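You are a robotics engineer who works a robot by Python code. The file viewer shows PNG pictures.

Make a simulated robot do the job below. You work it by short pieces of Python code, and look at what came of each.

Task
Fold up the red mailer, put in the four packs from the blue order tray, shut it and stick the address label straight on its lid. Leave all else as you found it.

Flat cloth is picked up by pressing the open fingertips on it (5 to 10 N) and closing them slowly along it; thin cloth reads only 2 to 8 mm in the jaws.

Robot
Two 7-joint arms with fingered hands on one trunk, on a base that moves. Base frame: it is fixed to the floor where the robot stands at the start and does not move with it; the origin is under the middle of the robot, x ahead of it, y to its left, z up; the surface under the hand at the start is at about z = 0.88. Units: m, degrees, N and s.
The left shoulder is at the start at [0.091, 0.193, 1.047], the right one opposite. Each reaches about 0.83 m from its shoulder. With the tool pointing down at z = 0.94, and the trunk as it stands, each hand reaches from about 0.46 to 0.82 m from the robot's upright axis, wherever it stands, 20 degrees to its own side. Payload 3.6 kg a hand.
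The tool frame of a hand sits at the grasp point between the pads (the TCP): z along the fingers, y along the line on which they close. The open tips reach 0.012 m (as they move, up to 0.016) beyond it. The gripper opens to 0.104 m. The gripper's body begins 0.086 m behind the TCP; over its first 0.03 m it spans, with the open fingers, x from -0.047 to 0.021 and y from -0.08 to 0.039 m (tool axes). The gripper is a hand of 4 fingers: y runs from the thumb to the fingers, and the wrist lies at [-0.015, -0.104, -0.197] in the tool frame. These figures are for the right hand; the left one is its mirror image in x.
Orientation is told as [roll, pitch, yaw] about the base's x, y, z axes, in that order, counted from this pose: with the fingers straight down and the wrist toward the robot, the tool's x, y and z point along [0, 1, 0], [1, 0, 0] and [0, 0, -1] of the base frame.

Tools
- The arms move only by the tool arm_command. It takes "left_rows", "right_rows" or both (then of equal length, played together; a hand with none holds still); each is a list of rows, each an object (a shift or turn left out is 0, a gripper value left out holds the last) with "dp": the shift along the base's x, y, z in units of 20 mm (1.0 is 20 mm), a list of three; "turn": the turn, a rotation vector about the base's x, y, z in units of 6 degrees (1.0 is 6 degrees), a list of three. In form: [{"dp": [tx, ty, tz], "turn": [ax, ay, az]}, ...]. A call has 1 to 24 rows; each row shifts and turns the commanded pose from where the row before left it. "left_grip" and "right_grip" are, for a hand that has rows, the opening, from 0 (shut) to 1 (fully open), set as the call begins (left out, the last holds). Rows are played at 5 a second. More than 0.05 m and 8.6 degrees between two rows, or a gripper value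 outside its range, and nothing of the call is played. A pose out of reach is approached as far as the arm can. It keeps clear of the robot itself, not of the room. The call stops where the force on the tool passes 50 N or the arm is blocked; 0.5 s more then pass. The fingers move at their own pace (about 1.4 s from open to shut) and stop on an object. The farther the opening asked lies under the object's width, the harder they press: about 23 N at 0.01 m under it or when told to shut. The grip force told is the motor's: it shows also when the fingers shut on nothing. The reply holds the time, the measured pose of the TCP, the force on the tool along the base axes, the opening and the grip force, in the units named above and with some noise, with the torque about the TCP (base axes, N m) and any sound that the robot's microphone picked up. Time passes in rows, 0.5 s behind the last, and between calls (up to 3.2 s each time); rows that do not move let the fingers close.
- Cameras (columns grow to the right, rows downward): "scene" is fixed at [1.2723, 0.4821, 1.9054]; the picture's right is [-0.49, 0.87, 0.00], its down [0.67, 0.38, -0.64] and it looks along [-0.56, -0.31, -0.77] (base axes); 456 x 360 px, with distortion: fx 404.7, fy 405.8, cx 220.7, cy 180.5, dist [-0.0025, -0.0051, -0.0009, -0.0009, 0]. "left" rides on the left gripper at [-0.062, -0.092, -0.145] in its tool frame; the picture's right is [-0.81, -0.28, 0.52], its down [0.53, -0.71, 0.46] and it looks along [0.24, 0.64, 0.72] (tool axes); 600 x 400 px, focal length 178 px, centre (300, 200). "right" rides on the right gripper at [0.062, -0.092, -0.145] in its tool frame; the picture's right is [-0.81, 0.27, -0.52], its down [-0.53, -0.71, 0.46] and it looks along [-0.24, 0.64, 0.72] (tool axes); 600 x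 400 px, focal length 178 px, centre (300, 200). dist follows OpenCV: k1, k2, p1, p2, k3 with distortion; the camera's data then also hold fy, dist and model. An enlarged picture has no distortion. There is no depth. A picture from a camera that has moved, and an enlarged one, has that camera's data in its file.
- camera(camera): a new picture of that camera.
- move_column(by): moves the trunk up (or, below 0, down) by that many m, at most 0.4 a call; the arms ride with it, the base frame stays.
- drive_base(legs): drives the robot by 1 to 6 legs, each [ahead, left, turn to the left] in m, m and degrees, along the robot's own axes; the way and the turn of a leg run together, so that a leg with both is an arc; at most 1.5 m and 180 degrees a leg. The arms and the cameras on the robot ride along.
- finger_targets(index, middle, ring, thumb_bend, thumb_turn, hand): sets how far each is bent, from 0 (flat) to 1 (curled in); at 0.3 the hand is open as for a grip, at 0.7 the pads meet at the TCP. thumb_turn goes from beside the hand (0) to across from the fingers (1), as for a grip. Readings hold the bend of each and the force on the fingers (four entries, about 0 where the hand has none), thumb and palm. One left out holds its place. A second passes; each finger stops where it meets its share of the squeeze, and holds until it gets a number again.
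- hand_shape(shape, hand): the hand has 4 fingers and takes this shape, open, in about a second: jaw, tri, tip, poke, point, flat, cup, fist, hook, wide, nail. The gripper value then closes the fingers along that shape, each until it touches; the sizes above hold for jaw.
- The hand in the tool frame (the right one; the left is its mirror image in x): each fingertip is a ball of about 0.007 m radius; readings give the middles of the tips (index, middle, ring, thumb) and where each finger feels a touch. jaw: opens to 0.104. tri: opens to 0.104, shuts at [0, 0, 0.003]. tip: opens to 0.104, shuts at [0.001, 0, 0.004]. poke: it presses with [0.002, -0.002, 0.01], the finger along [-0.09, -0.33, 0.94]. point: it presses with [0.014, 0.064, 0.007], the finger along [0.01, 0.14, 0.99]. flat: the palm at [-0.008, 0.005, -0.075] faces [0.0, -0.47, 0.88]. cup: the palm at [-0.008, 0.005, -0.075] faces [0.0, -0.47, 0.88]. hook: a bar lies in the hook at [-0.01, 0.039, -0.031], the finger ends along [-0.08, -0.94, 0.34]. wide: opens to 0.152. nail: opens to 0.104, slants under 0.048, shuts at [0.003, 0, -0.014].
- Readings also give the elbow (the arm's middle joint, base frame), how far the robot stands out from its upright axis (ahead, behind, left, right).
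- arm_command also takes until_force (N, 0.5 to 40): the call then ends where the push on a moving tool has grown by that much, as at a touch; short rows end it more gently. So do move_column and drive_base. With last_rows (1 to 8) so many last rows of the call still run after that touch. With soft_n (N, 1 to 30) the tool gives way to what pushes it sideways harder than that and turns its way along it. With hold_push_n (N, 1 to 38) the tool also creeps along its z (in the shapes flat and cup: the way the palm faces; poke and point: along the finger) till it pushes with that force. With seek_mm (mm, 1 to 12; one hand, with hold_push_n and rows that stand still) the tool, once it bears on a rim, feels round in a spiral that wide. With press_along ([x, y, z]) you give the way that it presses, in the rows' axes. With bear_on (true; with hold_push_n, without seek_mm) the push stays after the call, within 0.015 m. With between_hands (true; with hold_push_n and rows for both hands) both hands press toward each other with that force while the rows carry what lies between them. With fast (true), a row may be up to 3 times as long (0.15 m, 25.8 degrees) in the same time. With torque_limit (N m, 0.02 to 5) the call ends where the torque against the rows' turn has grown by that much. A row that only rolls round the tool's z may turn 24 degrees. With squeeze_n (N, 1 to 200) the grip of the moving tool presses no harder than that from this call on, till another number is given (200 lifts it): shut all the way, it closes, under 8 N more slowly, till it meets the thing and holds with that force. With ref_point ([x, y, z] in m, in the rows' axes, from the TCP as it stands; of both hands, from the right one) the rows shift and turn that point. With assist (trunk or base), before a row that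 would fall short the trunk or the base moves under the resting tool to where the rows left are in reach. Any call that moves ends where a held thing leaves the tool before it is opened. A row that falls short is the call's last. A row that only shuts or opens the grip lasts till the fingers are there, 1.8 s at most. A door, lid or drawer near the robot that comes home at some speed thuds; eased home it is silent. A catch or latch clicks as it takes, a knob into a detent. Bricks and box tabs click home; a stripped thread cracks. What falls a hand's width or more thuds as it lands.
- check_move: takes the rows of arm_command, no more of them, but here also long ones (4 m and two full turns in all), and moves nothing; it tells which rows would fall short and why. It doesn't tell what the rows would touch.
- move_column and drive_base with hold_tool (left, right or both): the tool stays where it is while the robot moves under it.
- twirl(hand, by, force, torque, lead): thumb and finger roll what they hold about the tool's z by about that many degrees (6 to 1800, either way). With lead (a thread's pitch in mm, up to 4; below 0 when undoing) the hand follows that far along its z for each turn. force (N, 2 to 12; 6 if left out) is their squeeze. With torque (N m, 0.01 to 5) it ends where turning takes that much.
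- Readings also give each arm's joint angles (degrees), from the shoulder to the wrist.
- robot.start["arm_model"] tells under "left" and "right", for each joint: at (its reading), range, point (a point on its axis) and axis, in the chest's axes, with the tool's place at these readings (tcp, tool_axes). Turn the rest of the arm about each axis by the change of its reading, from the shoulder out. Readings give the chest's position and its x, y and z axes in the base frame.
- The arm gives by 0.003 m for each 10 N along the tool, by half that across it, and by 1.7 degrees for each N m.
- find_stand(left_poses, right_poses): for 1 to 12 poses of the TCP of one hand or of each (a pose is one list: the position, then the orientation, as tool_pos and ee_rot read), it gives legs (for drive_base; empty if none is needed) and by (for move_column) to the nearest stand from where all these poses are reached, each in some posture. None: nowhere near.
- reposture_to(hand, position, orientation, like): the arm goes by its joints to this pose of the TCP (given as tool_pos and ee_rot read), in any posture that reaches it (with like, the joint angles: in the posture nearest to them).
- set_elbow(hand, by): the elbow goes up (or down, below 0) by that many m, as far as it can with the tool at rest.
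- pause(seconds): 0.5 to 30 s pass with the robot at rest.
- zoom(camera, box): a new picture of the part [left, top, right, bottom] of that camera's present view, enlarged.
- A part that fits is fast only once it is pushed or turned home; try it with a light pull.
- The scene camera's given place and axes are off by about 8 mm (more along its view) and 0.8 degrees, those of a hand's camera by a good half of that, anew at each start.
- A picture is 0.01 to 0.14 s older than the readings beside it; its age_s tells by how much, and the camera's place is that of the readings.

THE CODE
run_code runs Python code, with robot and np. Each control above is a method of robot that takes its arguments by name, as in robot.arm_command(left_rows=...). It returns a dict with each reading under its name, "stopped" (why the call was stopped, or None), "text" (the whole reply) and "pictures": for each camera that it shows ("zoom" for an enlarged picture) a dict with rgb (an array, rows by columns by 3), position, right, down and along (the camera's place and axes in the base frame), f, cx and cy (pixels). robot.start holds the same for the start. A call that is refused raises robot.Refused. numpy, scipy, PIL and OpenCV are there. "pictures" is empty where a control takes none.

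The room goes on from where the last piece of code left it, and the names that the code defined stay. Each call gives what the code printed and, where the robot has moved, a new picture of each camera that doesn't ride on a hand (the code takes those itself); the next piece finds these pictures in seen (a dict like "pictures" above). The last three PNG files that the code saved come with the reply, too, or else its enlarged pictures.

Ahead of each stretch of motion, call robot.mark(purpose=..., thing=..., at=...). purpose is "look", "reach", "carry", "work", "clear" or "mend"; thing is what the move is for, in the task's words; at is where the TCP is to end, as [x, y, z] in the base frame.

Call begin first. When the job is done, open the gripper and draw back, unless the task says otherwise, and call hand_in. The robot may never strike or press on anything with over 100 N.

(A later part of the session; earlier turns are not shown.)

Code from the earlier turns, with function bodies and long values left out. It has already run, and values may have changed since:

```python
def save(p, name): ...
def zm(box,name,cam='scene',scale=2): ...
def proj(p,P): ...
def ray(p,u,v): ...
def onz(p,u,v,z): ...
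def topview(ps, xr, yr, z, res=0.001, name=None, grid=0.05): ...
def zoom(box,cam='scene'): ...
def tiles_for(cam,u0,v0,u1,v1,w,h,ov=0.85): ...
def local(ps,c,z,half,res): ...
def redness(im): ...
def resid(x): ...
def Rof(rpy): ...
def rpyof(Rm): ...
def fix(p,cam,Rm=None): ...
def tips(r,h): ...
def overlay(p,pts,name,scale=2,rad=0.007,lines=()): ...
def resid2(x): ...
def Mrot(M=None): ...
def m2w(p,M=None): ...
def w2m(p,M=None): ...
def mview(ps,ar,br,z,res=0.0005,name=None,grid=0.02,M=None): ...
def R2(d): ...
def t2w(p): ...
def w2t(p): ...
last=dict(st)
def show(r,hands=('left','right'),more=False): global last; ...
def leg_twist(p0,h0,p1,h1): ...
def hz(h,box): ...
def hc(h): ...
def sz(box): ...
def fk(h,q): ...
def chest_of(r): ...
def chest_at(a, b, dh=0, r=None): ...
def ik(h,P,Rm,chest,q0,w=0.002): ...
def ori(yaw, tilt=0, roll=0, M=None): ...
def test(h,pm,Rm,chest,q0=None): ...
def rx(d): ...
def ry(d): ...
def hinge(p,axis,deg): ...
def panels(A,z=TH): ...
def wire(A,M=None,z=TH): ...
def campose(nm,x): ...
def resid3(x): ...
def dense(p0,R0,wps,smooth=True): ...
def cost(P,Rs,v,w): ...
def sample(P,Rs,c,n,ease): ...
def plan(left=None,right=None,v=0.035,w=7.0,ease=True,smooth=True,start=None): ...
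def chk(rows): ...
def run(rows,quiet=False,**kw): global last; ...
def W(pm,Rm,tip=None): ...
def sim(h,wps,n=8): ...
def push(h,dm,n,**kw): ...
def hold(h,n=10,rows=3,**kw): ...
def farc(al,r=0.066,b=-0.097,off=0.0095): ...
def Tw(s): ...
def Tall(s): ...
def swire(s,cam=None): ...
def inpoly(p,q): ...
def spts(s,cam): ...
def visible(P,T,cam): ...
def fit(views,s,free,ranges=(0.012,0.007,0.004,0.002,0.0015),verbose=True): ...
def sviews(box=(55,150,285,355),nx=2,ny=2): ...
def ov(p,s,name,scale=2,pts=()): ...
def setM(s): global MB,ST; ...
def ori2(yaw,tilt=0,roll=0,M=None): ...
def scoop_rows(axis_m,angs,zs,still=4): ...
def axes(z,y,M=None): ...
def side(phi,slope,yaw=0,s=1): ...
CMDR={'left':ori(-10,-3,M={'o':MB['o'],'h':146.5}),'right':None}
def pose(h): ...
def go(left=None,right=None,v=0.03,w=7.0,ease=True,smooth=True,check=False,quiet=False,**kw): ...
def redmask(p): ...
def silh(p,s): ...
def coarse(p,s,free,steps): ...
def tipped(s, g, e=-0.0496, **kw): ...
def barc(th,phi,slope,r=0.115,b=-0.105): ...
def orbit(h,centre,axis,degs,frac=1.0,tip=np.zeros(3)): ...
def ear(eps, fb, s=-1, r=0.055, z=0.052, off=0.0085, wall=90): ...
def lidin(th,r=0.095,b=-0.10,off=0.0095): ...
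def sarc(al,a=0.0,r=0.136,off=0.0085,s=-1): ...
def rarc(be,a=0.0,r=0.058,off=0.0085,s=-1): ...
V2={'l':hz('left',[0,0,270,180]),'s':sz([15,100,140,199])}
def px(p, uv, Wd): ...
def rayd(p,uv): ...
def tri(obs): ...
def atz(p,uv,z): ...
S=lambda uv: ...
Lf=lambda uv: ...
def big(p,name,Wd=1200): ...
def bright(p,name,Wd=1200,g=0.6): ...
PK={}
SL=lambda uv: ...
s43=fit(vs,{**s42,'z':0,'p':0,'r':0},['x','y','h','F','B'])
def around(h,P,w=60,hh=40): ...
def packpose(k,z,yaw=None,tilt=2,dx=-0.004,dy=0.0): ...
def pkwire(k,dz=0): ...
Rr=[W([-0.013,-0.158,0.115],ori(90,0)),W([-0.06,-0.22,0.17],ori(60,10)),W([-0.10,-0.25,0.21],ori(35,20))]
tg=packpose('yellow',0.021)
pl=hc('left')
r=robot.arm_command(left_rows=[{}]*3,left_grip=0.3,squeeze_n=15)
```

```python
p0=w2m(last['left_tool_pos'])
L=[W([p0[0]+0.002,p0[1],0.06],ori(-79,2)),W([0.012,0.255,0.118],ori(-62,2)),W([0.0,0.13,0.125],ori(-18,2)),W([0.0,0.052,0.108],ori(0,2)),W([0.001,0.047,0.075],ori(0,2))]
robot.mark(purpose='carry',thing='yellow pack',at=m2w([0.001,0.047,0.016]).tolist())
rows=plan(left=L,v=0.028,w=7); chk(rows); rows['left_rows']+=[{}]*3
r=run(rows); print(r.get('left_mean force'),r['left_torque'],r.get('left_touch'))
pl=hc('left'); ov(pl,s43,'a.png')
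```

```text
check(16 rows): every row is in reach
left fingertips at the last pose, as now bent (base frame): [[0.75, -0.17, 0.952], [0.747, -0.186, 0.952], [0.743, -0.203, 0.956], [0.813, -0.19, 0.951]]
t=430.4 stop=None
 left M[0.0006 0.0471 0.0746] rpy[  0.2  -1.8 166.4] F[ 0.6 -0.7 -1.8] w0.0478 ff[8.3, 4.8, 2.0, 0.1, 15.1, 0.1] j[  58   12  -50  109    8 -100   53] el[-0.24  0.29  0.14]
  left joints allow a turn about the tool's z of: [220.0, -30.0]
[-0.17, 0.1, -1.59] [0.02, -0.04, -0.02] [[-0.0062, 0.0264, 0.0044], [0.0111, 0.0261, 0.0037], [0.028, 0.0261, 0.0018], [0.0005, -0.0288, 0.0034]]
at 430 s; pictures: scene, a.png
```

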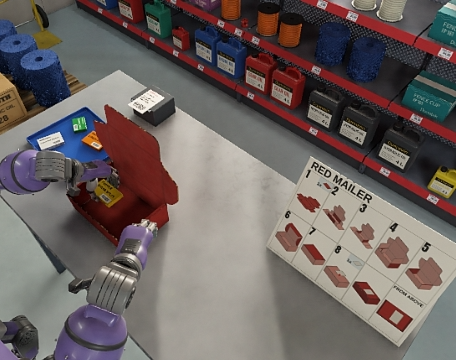

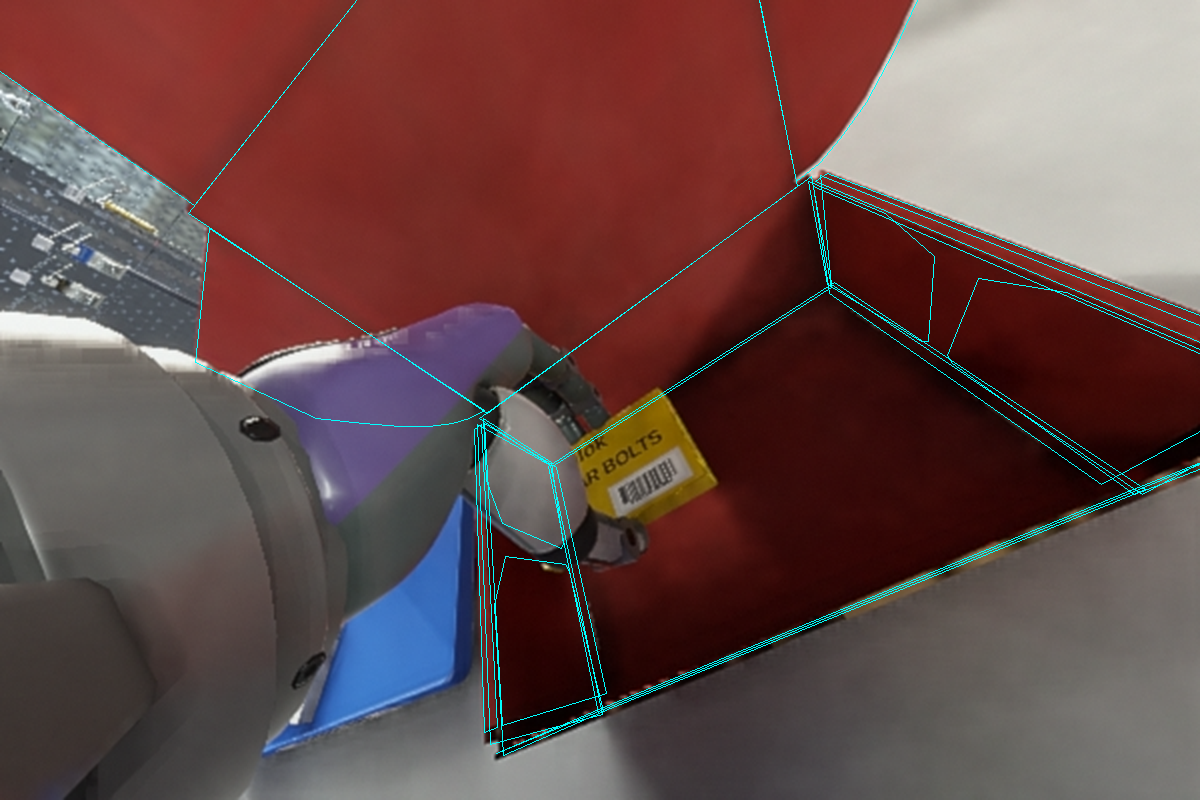

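```python
def lower(zend,fast_to,n=3.0):
    p0=w2m(last['left_tool_pos']); Rm=CMDR['left'] if CMDR.get('left') is not None else pose('left')[1]
    d1=p0[2]-fast_to; rows=[]
    if d1>0.002:
        k=int(np.ceil(d1/0.005)); rows+=[{'dp':[0,0,-d1/k/0.02]}]*k
    d2=min(p0[2],fast_to)-zend; k=int(np.ceil(d2/0.0015)); rows+=[{'dp':[0,0,-d2/k/0.02]}]*k
    return show(robot.arm_command(left_rows=rows,until_force=n),['left'])
CMDR['left']=ori(0,2)
r=lower(0.012,0.020)
assert r['stopped'] and w2m(r['left_tool_pos'])[2]<0.019
robot.mark(purpose='clear',thing='yellow pack',at=m2w([0,0.05,0.11]).tolist())
r=robot.arm_command(left_rows=[{}],left_grip=0.70); show(r,['left'])
tg=packpose('orange',0.05)
L=[W([0.001,0.047,0.06],ori(0,2)),W([0.0,0.075,0.118],ori(0,2)),W([0.015,0.24,0.12],ori(5,2)),W([0.085,0.305,0.095],ori(9,2)),tg]
robot.mark(purpose='reach',thing='orange pack',at=packpose('orange',0.017)[0].tolist())
r=go(left=L,v=0.03,check=True)
pl=hc('left'); overlay(pl,[],'a.png',2,lines=[pkwire(k) for k in PK]+swire(s43,np.asarray(pl['position'])))
ov(sz([40,110,200,236]),s43,'b.png')
```

```text
t=434.2 stop=stopped in row 17 (left hand): the force on the tool changed by as much as was asked; the commanded pose now lies on the row's line, as far along as the tool got
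 left M[0.0004 0.0461 0.0165] rpy[  0.   -1.9 166.8] F[ 0.1  0.2 -0.8] w0.0480 ff[7.9, 5.3, 1.9, 0.1, 15.3, 0.1] j[ 54  14 -53 104   4 -91  55] el[-0.26  0.29  0.13]
  left joints allow a turn about the tool's z of: [170.0, -60.0] | stopped in row 17 (left hand): the force on the tool changed by as much as was asked; the commanded pose now lies on the row's line, as far along as the tool got
t=435.4 stop=None
 left M[0.0004 0.046  0.0165] rpy[  0.   -1.9 166.8] F[ 0.8  0.3 -0.3] w0.0732 ff[0.1, 0.1, 0.0, 0.1, 0.0, 0.0] j[ 54  14 -53 104   4 -91  55] el[-0.26  0.29  0.13]
  left joints allow a turn about the tool's z of: [170.0, -60.0]
t=439.2 stop=None
 left M[0.1419 0.3    0.0499] rpy[  0.   -1.7 175.9] F[-0.1 -0.   0.3] w0.0738 ff[0.1, 0.0, 0.1, 0.0, 0.0, 0.0] j[ 62  29 -29  81  23 -74  31] el[-0.24  0.38  0.18]
  left joints allow a turn about the tool's z of: [80.0, -90.0]
at 439 s; pictures: scene, a.png, b.png
```

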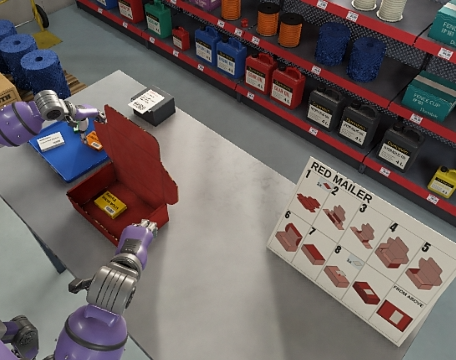

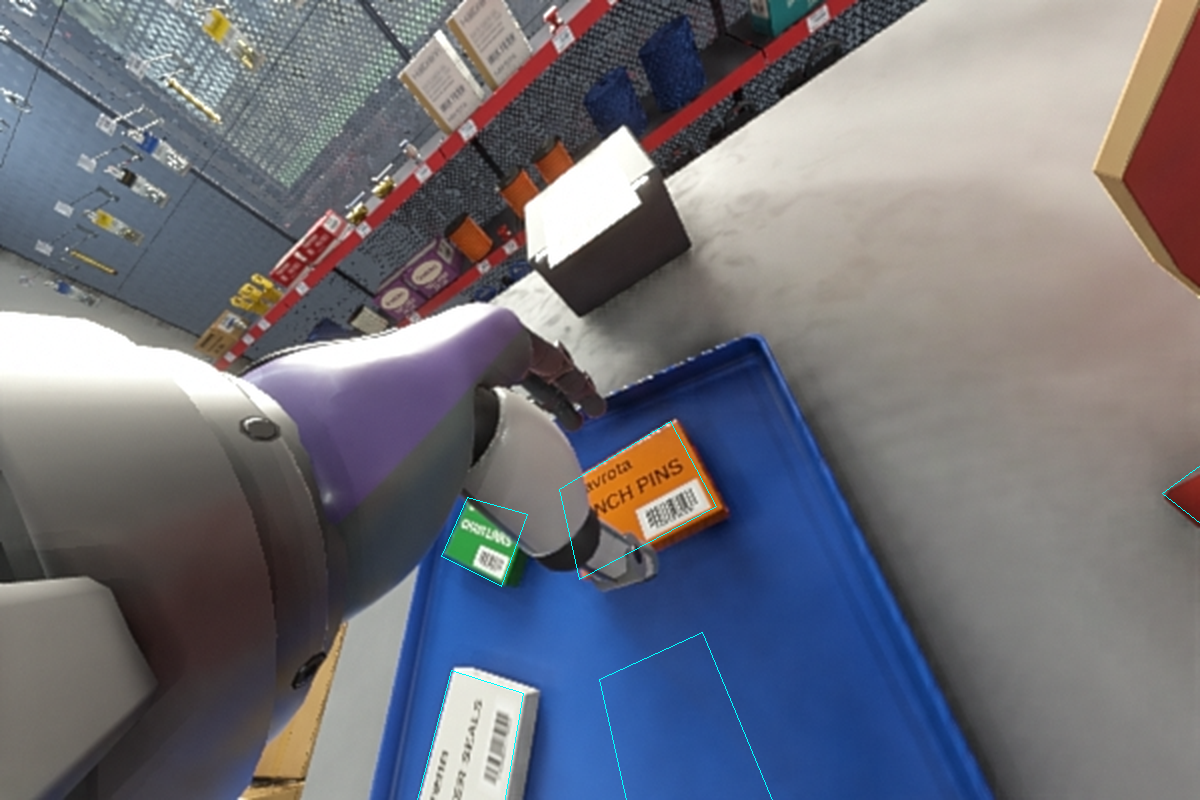

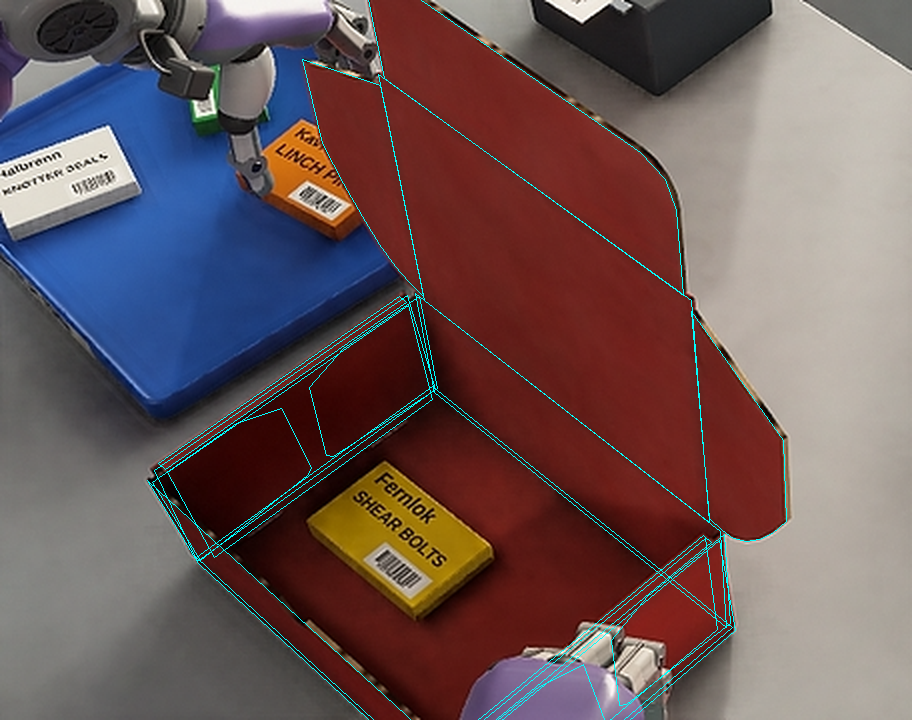

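```python
V2['l2']=hz('left',[245,50,365,170])
def grab(k,z,grip,yaw=None,**kw):
    tg=packpose(k,z,yaw,**kw)
    r=go(left=[tg],v=0.012,check=True,until_force=4)
    assert not r['stopped']
    r=robot.arm_command(left_rows=[{}]*3,left_grip=grip,squeeze_n=15); show(r,['left']); print(r.get('left_touch'),r['left_grasp_force'])
    ff=r['left_finger forces']; assert ff[4]>8 and sum(ff[:3])>8
    return r
r=grab('orange',0.0172,0.3)
p0=w2m(last['left_tool_pos'])
L=[W([p0[0]-0.003,p0[1],0.05],ori(9.6,2)),W([0.085,0.305,0.098],ori(8,2)),W([0.012,0.24,0.122],ori(4,2)),W([0.0,0.0,0.124],ori(0,2)),W([0.0,-0.05,0.105],ori(0,2)),W([0.001,-0.054,0.07],ori(0,2))]
robot.mark(purpose='carry',thing='orange pack',at=m2w([0.001,-0.054,0.016]).tolist())
rows=plan(left=L,v=0.03,w=7); chk(rows); rows['left_rows']+=[{}]*2
r=run(rows); print(r.get('left_mean force'),r['left_torque'],r.get('left_touch'))
pl=hc('left'); ov(pl,s43,'a.png')
```

```text
t=441.0 stop=None
 left M[0.1395 0.3006 0.0156] rpy[  0.3  -2.3 176.4] F[-0.1 -0.  -0.1] w0.0738 ff[0.0, 0.1, 0.0, 0.0, 0.1, 0.1] j[ 59  29 -30  79  20 -69  32] el[-0.25  0.38  0.17]
  left joints allow a turn about the tool's z of: [80.0, -80.0]
t=442.3 stop=None
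 left M[0.1396 0.3008 0.0156] rpy[  0.3  -2.2 176.4] F[ 0.3 -0.5 -0.2] w0.0519 ff[8.4, 4.8, 2.0, 0.1, 14.8, 0.1] j[ 59  29 -30  79  20 -69  32] el[-0.25  0.38  0.17]
  left joints allow a turn about the tool's z of: [80.0, -80.0]
[[-0.0059, 0.0282, 0.0047], [0.0111, 0.0276, 0.0037], [0.0265, 0.0278, 0.0004], [-0.0006, -0.0293, 0.0029]] 14.8
check(20 rows): every row is in reach
left fingertips at the last pose, as now bent (base frame): [[0.772, -0.072, 0.949], [0.767, -0.089, 0.949], [0.763, -0.104, 0.953], [0.836, -0.093, 0.948]]
t=446.9 stop=None
 left M[ 0.0015 -0.0554  0.0725] rpy[ -0.4  -2.1 166.6] F[-0.8 -0.4 -1.7] w0.0511 ff[8.2, 4.7, 1.9, 0.0, 14.8, 0.0] j[ 73   2 -68  93  14 -97  70] el[-0.19  0.23  0.19]
  left joints allow a turn about the tool's z of: [140.0, -80.0]
[-0.24, 0.5, -1.33] [0.04, -0.04, 0.01] [[-0.006, 0.0278, 0.0045], [0.0111, 0.0282, 0.0032], [0.0263, 0.0283, 0.0014], [0.0007, -0.0301, 0.0028]]
at 447 s; pictures: scene, a.png
```

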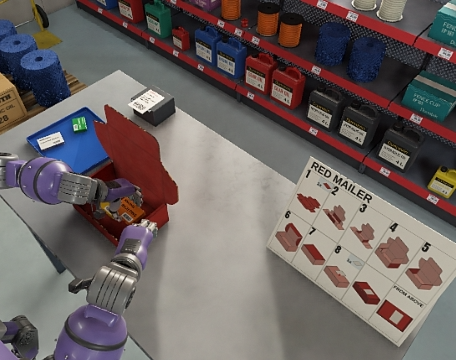

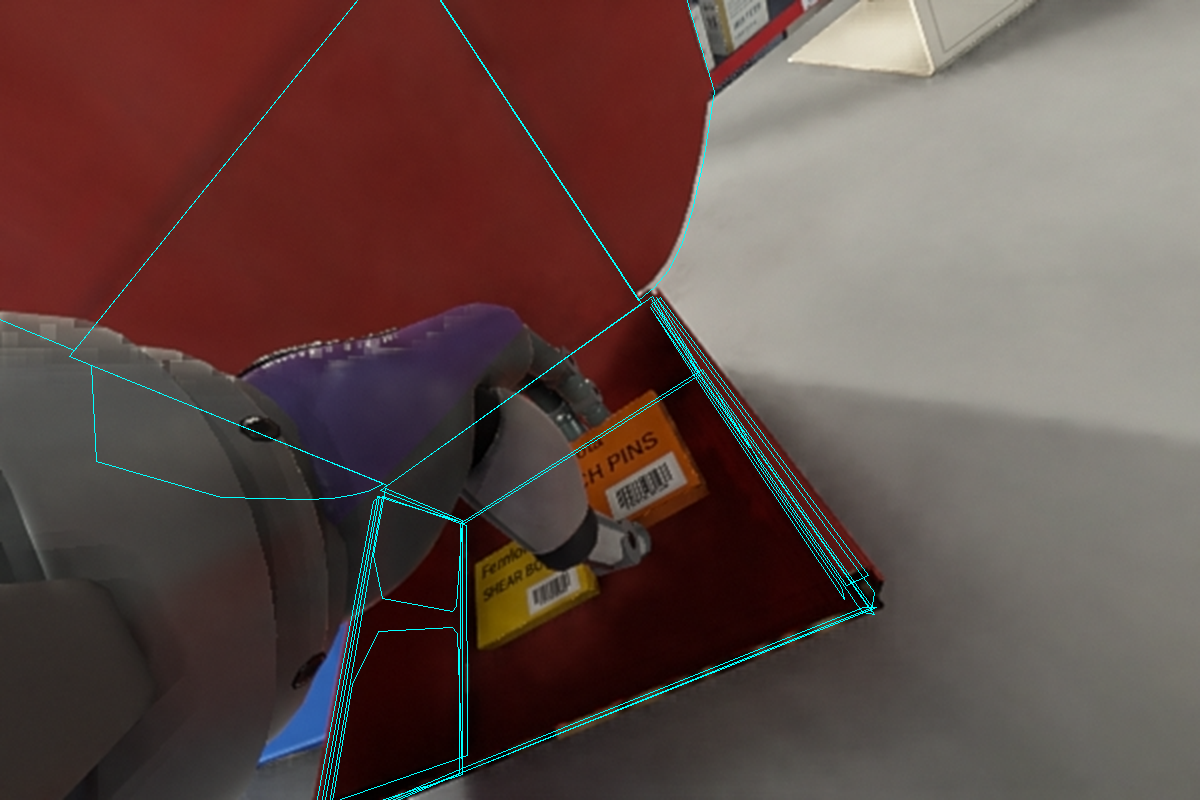

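```python
CMDR['left']=ori(0,2)
r=lower(0.011,0.019)
assert r['stopped'] and w2m(r['left_tool_pos'])[2]<0.018
robot.mark(purpose='clear',thing='orange pack',at=m2w([0,-0.05,0.11]).tolist())
r=robot.arm_command(left_rows=[{}],left_grip=0.71); show(r,['left'])
p0=w2m(r['left_tool_pos'])
for yw in (74.4,-105.6):
    L=[W([p0[0],p0[1],0.06],ori(0,2)),W([0.0,-0.025,0.12],ori(0,2)),W([0.0,0.2,0.125],ori(yw*0.35,2)),W([0.02,0.37,0.10],ori(yw*0.85,2)),packpose('white',0.05,yw),packpose('white',0.016,yw)]
    print(yw); chk(plan(left=L,v=0.03)); sim('left',L,5)
```

```text
t=450.4 stop=stopped in row 15 (left hand): the force on the tool changed by as much as was asked; the commanded pose now lies on the row's line, as far along as the tool got
 left M[ 0.0011 -0.0552  0.0162] rpy[ -0.4  -2.1 166.7] F[ 1.5 -0.5  1. ] w0.0505 ff[8.4, 5.3, 1.8, 0.0, 15.0, 0.1] j[ 68   3 -70  89  10 -90  71] el[-0.21  0.23  0.17]
  left joints allow a turn about the tool's z of: [140.0, -70.0] | stopped in row 15 (left hand): the force on the tool changed by as much as was asked; the commanded pose now lies on the row's line, as far along as the tool got
t=451.8 stop=None
 left M[ 0.001  -0.0552  0.016 ] rpy[ -0.4  -2.1 166.7] F[0.4 0.6 0. ] w0.0732 ff[0.1, 0.1, 0.0, 0.0, 0.0, 0.1] j[ 68   3 -70  89  10 -90  71] el[-0.21  0.23  0.17]
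  left joints allow a turn about the tool's z of: [140.0, -70.0]
74.4
check(22 rows): every row is in reach
left fingertips at the last pose, as now bent (base frame): [[0.632, -0.577, 0.894], [0.647, -0.585, 0.894], [0.661, -0.594, 0.897], [0.681, -0.503, 0.892]]
[ 0.001 -0.055  0.016] [ 68   3 -70  88   9 -90  71] 0.000 0.0 el [-0.21  0.23  0.17] wr [-0.11 -0.04  0.21]
[-0.    -0.018  0.121] [  75    6  -62  102   17 -105   67] 0.000 0.0 el [-0.18  0.25  0.2 ] wr [-0.11 -0.01  0.31]
[-0.     0.101  0.124] [  70   20  -56  114   17 -112   72] 0.000 0.0 el [-0.2   0.33  0.19] wr [-0.11  0.09  0.32]
[0.001 0.234 0.124] [  65   36  -46  119   20 -115   77] 0.000 0.0 el [-0.24  0.41  0.2 ] wr [-0.1   0.19  0.32]
[0.017 0.357 0.104] [  64   44  -42  108   21 -115   90] 0.000 0.0 el [-0.26  0.45  0.22] wr [-0.05  0.27  0.3 ]
[0.035 0.422 0.016] [  59   43  -42   89   16 -103   97] 0.000 0.0 el [-0.27  0.44  0.2 ] wr [-0.01  0.32  0.21]
-105.6
check(24 rows): left hand would fall short: row 23 (row 23: the arm is stretched; short by 0.009 m and 1.0 degrees; the last pose is in reach with the trunk moved by -0.15 m; with assist the robot looks for a place from which the rows are in reach)
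left fingertips at the last pose, as now bent (base frame): [[0.693, -0.51, 0.894], [0.677, -0.503, 0.894], [0.663, -0.494, 0.897], [0.643, -0.585, 0.892]]
[ 0.001 -0.055  0.016] [ 68   3 -70  88   9 -90  71] 0.000 0.0 el [-0.21  0.23  0.17] wr [-0.11 -0.04  0.21]
[-0.    -0.01   0.121] [  75    9  -62  104   20 -102   63] 0.000 0.0 el [-0.18  0.27  0.2 ] wr [-0.11  0.01  0.31]
[-0.     0.132  0.125] [ 69  39 -50 118  43 -81  35] 0.000 0.0 el [-0.24  0.43  0.22] wr [-0.09  0.19  0.32]
[0.003 0.254 0.123] [ 64  57 -40 106  80 -67 -17] 0.000 0.0 el [-0.29  0.5   0.25] wr [-0.05  0.35  0.32]
[0.017 0.35  0.105] [ 70  52 -37  73  99 -89 -71] 0.000 0.0 el [-0.27  0.48  0.26] wr [0.02 0.46 0.3 ]
[0.028 0.424 0.016] [  88   32  -47   11   86 -102 -130] 0.001 1.6 el [-0.18  0.39  0.29] wr [0.07 0.52 0.21]
at 452 s; pictures: scene
```

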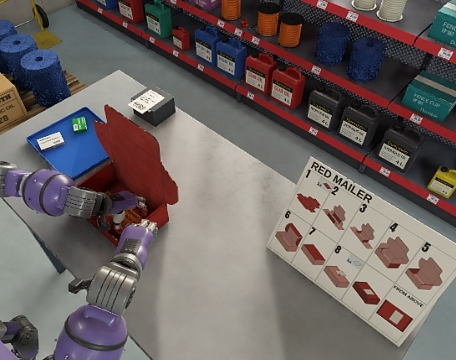

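```python
yw=74.4
L=[W([p0[0],p0[1],0.06],ori(0,2)),W([0.0,-0.025,0.117],ori(0,2)),W([0.0,0.2,0.118],ori(yw*0.35,4)),W([0.02,0.37,0.085],ori(yw*0.85,3)),packpose('white',0.045,yw,dy=-0.001)]
robot.mark(purpose='reach',thing='white pack',at=packpose('white',0.016,yw)[0].tolist())
r=go(left=L,v=0.03,check=True)
pl=hc('left'); overlay(pl,[],'a.png',2,lines=[pkwire(k) for k in ('white','green')])
p=hz('left',[210,130,420,300]); overlay(p,[],'c.png',2,lines=[pkwire(k) for k in ('white','green')])
ov(sz([40,110,200,236]),s43,'b.png')
```

```text
t=456.3 stop=None
 left M[0.0353 0.4226 0.0447] rpy[   0.    -1.8 -119.8] F[ 0.7 -0.3  0.1] w0.0735 ff[0.1, 0.1, 0.1, 0.1, 0.1, 0.1] j[  64   46  -46   92   22 -106   98] el[-0.27  0.46  0.22]
  left joints allow a turn about the tool's z of: [180.0, -90.0]
at 456 s; pictures: scene, a.png, c.png, b.png
```

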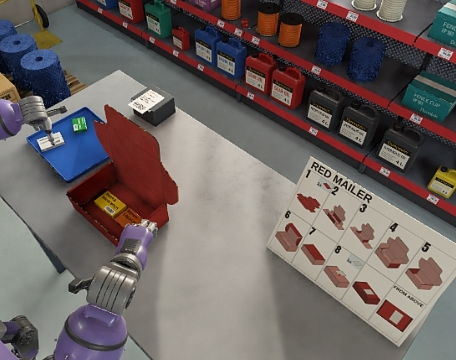

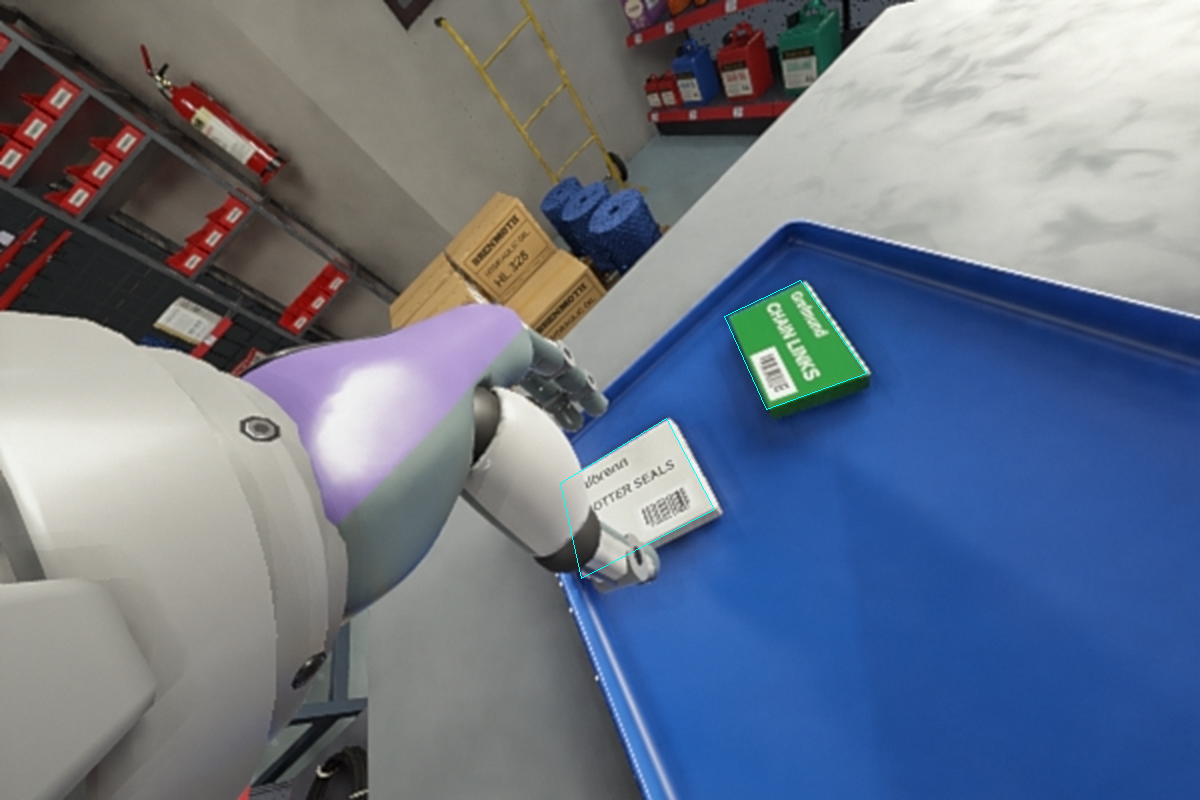

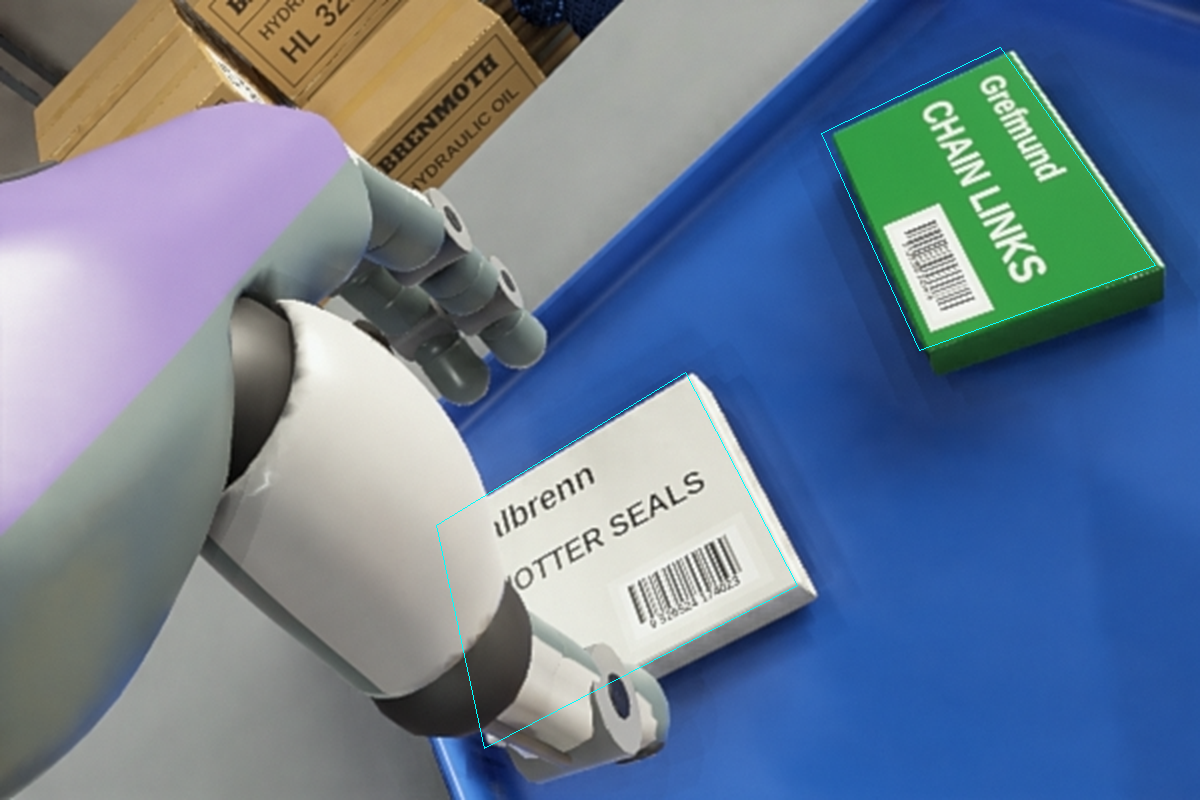

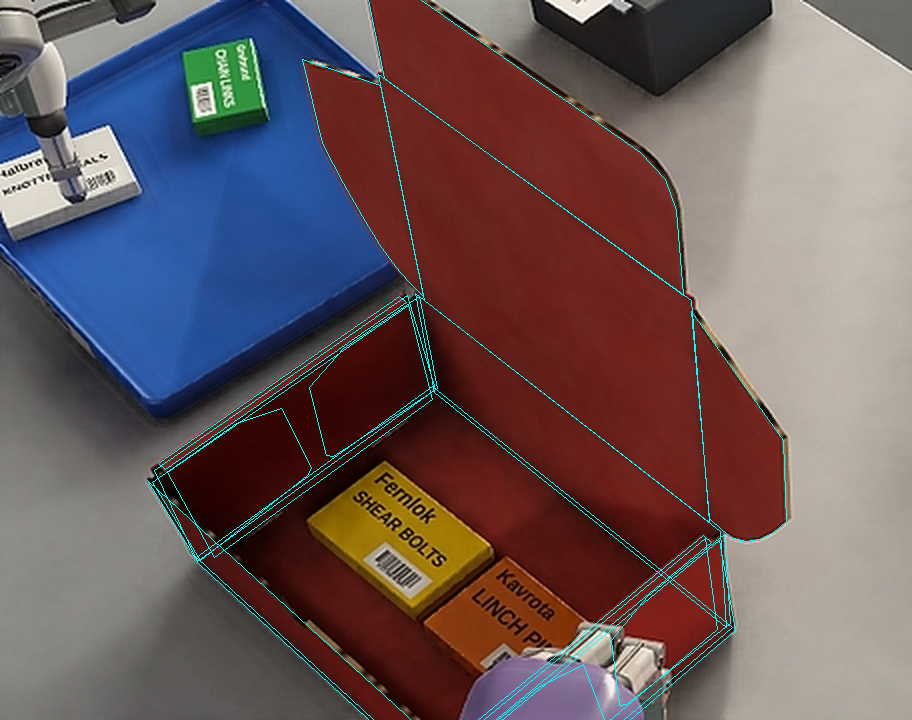

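```python
tg=packpose('white',0.0195,yw,tilt=1.5,dy=-0.001)
rows=plan(left=[tg],v=0.006,ease=False)['left_rows']+[{'dp':[0,0,-0.06]}]*6+[{'dp':[0,0,0.04]}]
r=robot.arm_command(left_rows=rows,until_force=2.5,last_rows=1); show(r,['left'])
z=w2m(r['left_tool_pos'])[2]; assert z<0.0182
r=robot.arm_command(left_rows=[{}]*3,left_grip=0.3,squeeze_n=15); show(r,['left']); print(r.get('left_touch'),r['left_grasp_force'])
ff=r['left_finger forces']; assert ff[4]>8 and sum(ff[:3])>8
zg=w2m(r['left_tool_pos'])[2]
p0=w2m(last['left_tool_pos'])
L=[W([p0[0],p0[1],0.045],ori(73.5,1.5)),W([0.02,0.37,0.085],ori(62,2)),W([0.0,0.21,0.121],ori(26,2)),W([0.0,0.085,0.122],ori(4,1.5)),W([0.0,0.05,0.105],ori(0,1.5)),W([0.001,0.047,0.07],ori(0,1.5))]
robot.mark(purpose='carry',thing='white pack',at=m2w([0.001,0.047,0.029]).tolist())
rows=plan(left=L,v=0.028,w=7); chk(rows); rows['left_rows']+=[{}]*2
r=run(rows); print(r.get('left_mean force'),r['left_torque'],r.get('left_touch'))
pl=hc('left'); ov(pl,s43,'a.png')
```

```text
t=459.6 stop=None
 left M[0.0337 0.4202 0.016 ] rpy[   0.    -2.  -119.8] F[-0.3  0.1 -0.2] w0.0728 ff[0.0, 0.0, 0.1, 0.1, 0.0, 0.0] j[  61   45  -47   89   20 -103  100] el[-0.27  0.45  0.21]
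  left joints allow a turn about the tool's z of: [170.0, -80.0] | a touch in row 11; it went on from row 12
t=461.1 stop=None
 left M[0.0339 0.4201 0.0156] rpy[   0.    -2.  -119.8] F[ 0.6 -0.2  0.3] w0.0513 ff[8.0, 4.9, 1.7, 0.0, 14.5, 0.1] j[  61   45  -47   89   20 -103  100] el[-0.27  0.45  0.21]
  left joints allow a turn about the tool's z of: [170.0, -80.0]
[[-0.0052, 0.0284, 0.0045], [0.0111, 0.0283, 0.0038], [0.0267, 0.0271, 0.0017], [0.0003, -0.0301, 0.0029]] 14.9
check(18 rows): every row is in reach
left fingertips at the last pose, as now bent (base frame): [[0.747, -0.171, 0.948], [0.743, -0.188, 0.949], [0.74, -0.203, 0.953], [0.811, -0.192, 0.948]]
t=465.2 stop=None
 left M[0.0029 0.0466 0.0725] rpy[  0.2  -1.1 166.7] F[-0.4  0.   0.1] w0.0502 ff[8.3, 5.2, 1.6, 0.0, 14.9, 0.0] j[ 72  20 -66 107  21 -95  68] el[-0.2   0.33  0.2 ]
  left joints allow a turn about the tool's z of: [210.0, -30.0]
[-0.07, 0.48, -0.19] [0.0, 0.01, 0.03] [[-0.0066, 0.0276, 0.0049], [0.0115, 0.0283, 0.0043], [0.028, 0.0277, 0.0037], [0.0009, -0.0303, 0.0025]]
at 465 s; pictures: scene, a.png
```

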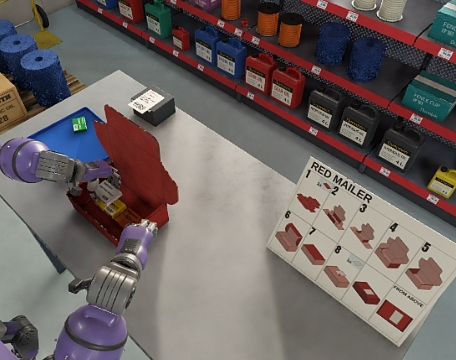

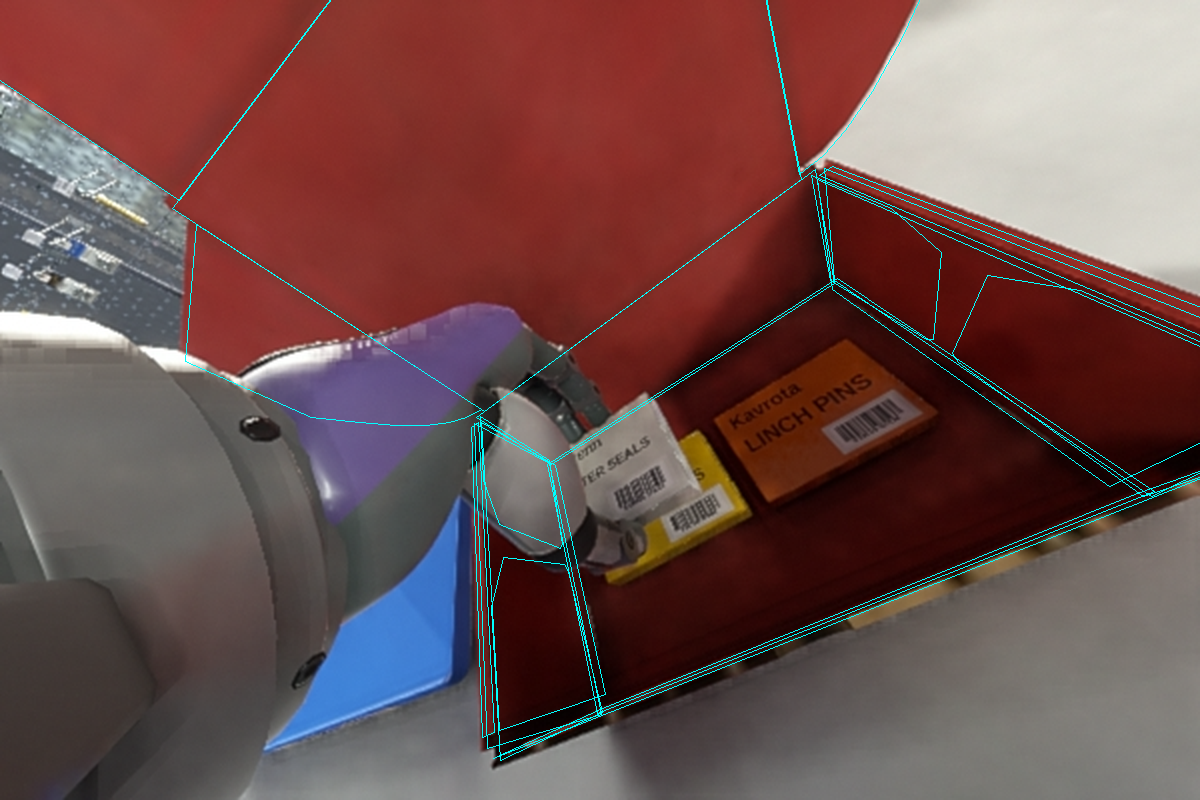

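```python
CMDR['left']=ori(0,1.5)
r=lower(0.023,0.032)
assert r['stopped'] and w2m(r['left_tool_pos'])[2]<0.032
robot.mark(purpose='clear',thing='white pack',at=m2w([0,0.05,0.11]).tolist())
r=robot.arm_command(left_rows=[{}],left_grip=0.68); show(r,['left'])
p0=w2m(r['left_tool_pos'])
L=[W([p0[0],p0[1],0.065],ori(0,2)),W([0.0,0.075,0.118],ori(0,2)),W([0.015,0.25,0.118],ori(-10,2)),W([0.10,0.39,0.085],ori(-24,2)),packpose('green',0.045)]
robot.mark(purpose='reach',thing='green pack',at=packpose('green',0.016)[0].tolist())
chk(plan(left=L+[packpose('green',0.015)],v=0.03))
r=go(left=L,v=0.03,check=True)
pl=hc('left'); overlay(pl,[],'a.png',2,lines=[pkwire(k) for k in ('green',)])
ov(sz([40,110,200,236]),s43,'b.png')
V2['l3']=hz('left',[300,40,450,190]); big(V2['l3'],'c.png',900)
```

```text
t=468.2 stop=stopped in row 12 (left hand): the force on the tool changed by as much as was asked; the commanded pose now lies on the row's line, as far along as the tool got
 left M[0.0025 0.0477 0.0305] rpy[  0.4  -1.1 166.6] F[ 0.2 -0.3  1. ] w0.0500 ff[7.6, 5.6, 2.5, 0.0, 14.5, 0.0] j[ 69  21 -69 104  17 -90  70] el[-0.21  0.33  0.18]
  left joints allow a turn about the tool's z of: [170.0, -40.0] | stopped in row 12 (left hand): the force on the tool changed by as much as was asked; the commanded pose now lies on the row's line, as far along as the tool got
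t=469.4 stop=None
 left M[0.0024 0.0478 0.0302] rpy[  0.3  -1.  166.7] F[-0.5 -0.2  0.5] w0.0728 ff[0.1, 0.0, 0.1, 0.0, 0.0, 0.0] j[ 69  21 -69 104  18 -90  70] el[-0.21  0.33  0.18]
  left joints allow a turn about the tool's z of: [170.0, -40.0]
check(20 rows): every row is in reach
left fingertips at the last pose, as now bent (base frame): [[0.522, -0.476, 0.893], [0.51, -0.49, 0.893], [0.499, -0.503, 0.897], [0.582, -0.539, 0.89]]
t=473.7 stop=None
 left M[0.149  0.4167 0.0456] rpy[ -0.2  -2.4 138.2] F[0.  0.7 0.9] w0.0730 ff[0.0, 0.0, 0.0, 0.0, 0.1, 0.0] j[ 77  44 -47  48  84 -56 -39] el[-0.23  0.45  0.26]
  left joints allow a turn about the tool's z of: [10.0, -120.0]
at 474 s; pictures: scene, a.png, b.png, c.png
```

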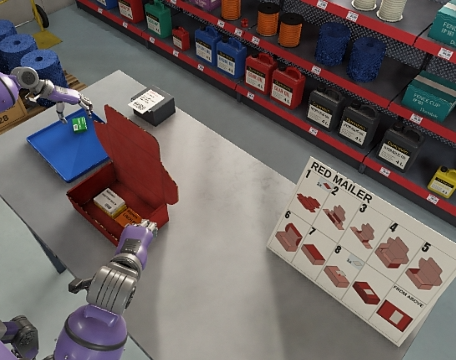

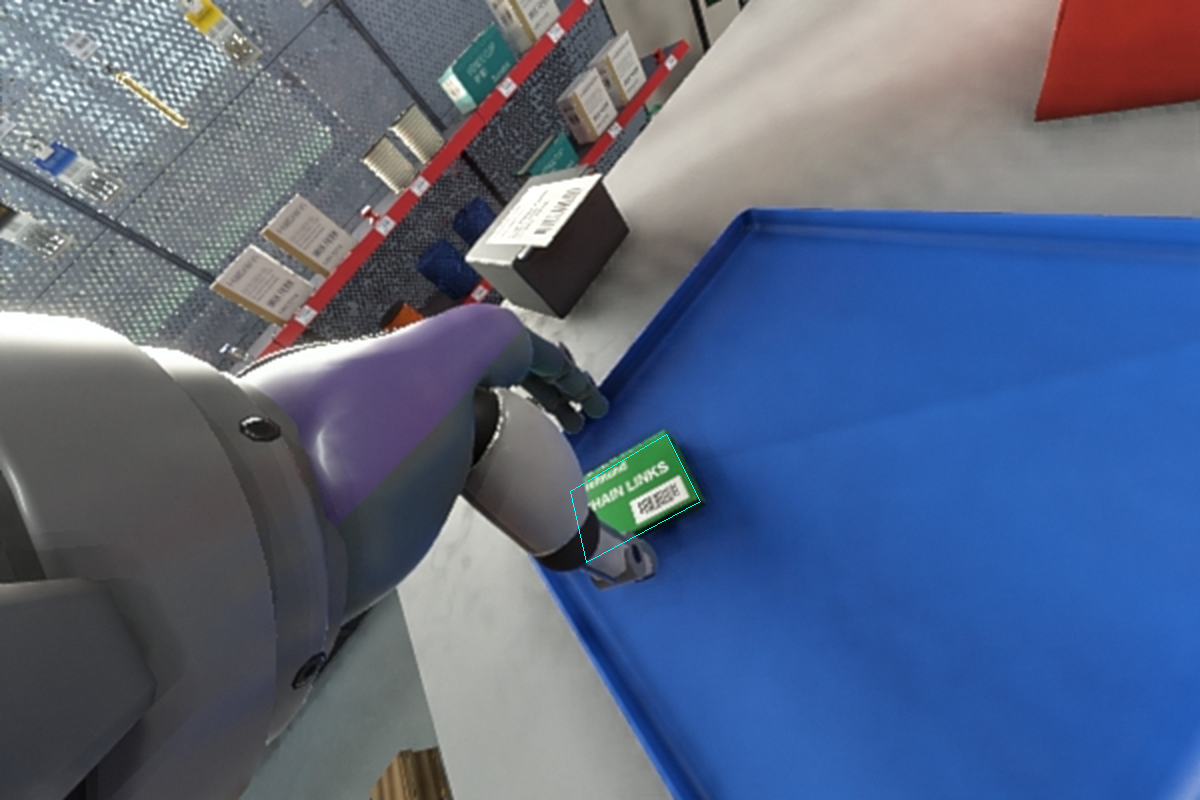

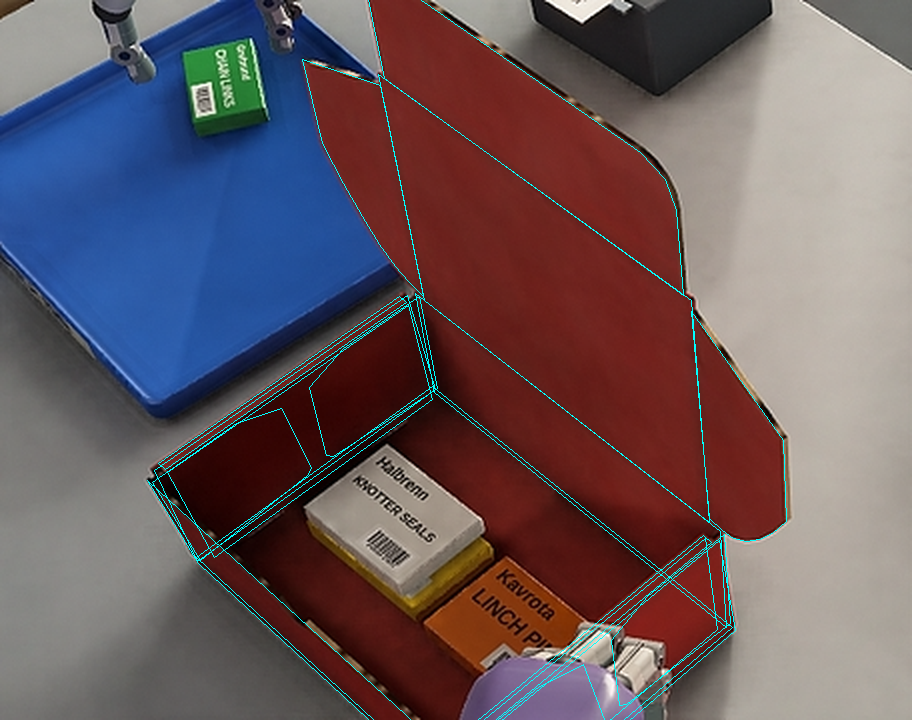

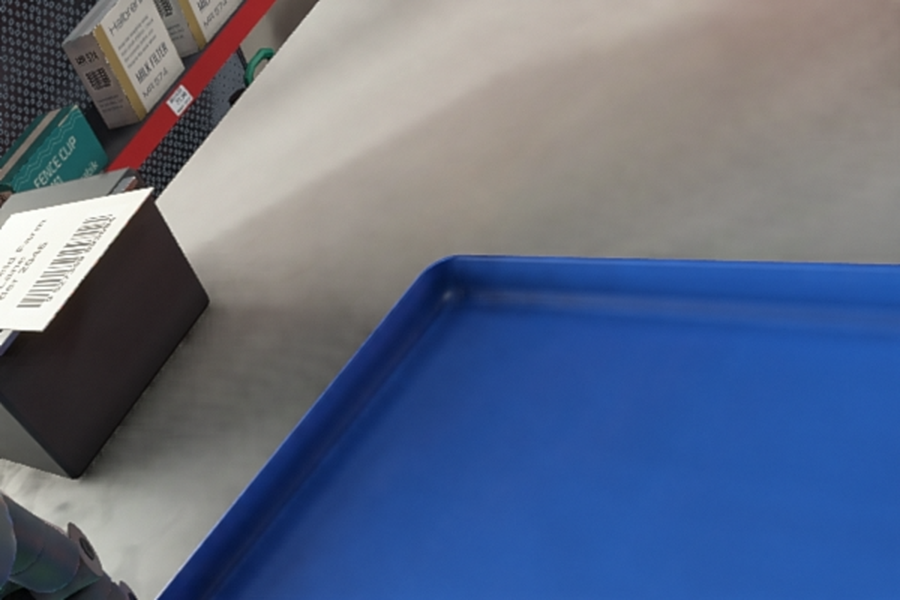

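```python
V2['l3']=hz('left',[222,72,327,142]); big(V2['l3'],'c.png',1200)
tg=packpose('green',0.0195,tilt=1.5,dy=0.001)
rows=plan(left=[tg],v=0.006,ease=False)['left_rows']+[{'dp':[0,0,-0.06]}]*6+[{'dp':[0,0,0.045]}]
r=robot.arm_command(left_rows=rows,until_force=2.5,last_rows=1,left_grip=0.58); show(r,['left'])
z=w2m(r['left_tool_pos'])[2]; assert z<0.0185
r=robot.arm_command(left_rows=[{}]*3,left_grip=0.2,squeeze_n=15); show(r,['left']); print(r.get('left_touch'),r['left_grasp_force'])
ff=r['left_finger forces']; assert ff[4]>8 and sum(ff[:3])>8
p0=w2m(last['left_tool_pos'])
L=[W([p0[0]-0.002,p0[1]-0.001,0.045],ori(-28.7,1.5)),W([0.10,0.39,0.085],ori(-24,2)),W([0.012,0.24,0.122],ori(-10,2)),W([0.0,0.0,0.124],ori(0,1.5)),W([0.0,-0.05,0.105],ori(0,1.5)),W([0.001,-0.055,0.07],ori(0,1.5))]
robot.mark(purpose='carry',thing='green pack',at=m2w([0.001,-0.055,0.029]).tolist())
rows=plan(left=L,v=0.03,w=7); chk(rows); rows['left_rows']+=[{}]*2
r=run(rows); print(r.get('left_mean force'),r['left_torque'],r.get('left_touch'))
pl=hc('left'); ov(pl,s43,'a.png')
```

```text
t=476.9 stop=None
 left M[0.1487 0.4171 0.0166] rpy[  0.1  -1.3 137.8] F[-0.2 -0.4  0.3] w0.0615 ff[0.0, 0.0, 0.0, 0.0, 0.0, 0.1] j[ 77  40 -47  42  84 -54 -43] el[-0.22  0.43  0.25]
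  left joints allow a turn about the tool's z of: [10.0, -120.0] | a touch in row 10; it went on from row 12
t=478.2 stop=None
 left M[0.1491 0.4169 0.0166] rpy[  0.1  -1.3 137.8] F[-0.9 -0.3  0.3] w0.0393 ff[8.2, 4.7, 2.7, 0.0, 15.1, 0.1] j[ 77  40 -47  42  84 -54 -43] el[-0.22  0.43  0.25]
  left joints allow a turn about the tool's z of: [10.0, -120.0]
[[-0.0062, 0.0219, 0.0041], [0.0101, 0.021, 0.003], [0.0268, 0.0211, 0.0009], [-0.0012, -0.0244, 0.0029]] 14.5
check(22 rows): every row is in reach
left fingertips at the last pose, as now bent (base frame): [[0.777, -0.073, 0.948], [0.773, -0.089, 0.948], [0.769, -0.106, 0.952], [0.828, -0.09, 0.947]]
t=483.4 stop=None
 left M[ 0.0031 -0.0537  0.0695] rpy[ -0.2  -1.6 166.7] F[ 0.9 -0.2 -1.3] w0.0373 ff[7.3, 4.1, 2.8, 0.0, 14.2, 0.0] j[ 76   4 -72  92  18 -95  73] el[-0.18  0.24  0.21]
  left joints allow a turn about the tool's z of: [140.0, -80.0]
[-0.08, 0.31, -1.26] [0.01, 0.01, -0.04] [[-0.0065, 0.0207, 0.0046], [0.0111, 0.021, 0.0043], [0.0265, 0.0212, 0.0008], [0.0003, -0.0242, 0.0026]]
at 483 s; pictures: scene, c.png, a.png
```

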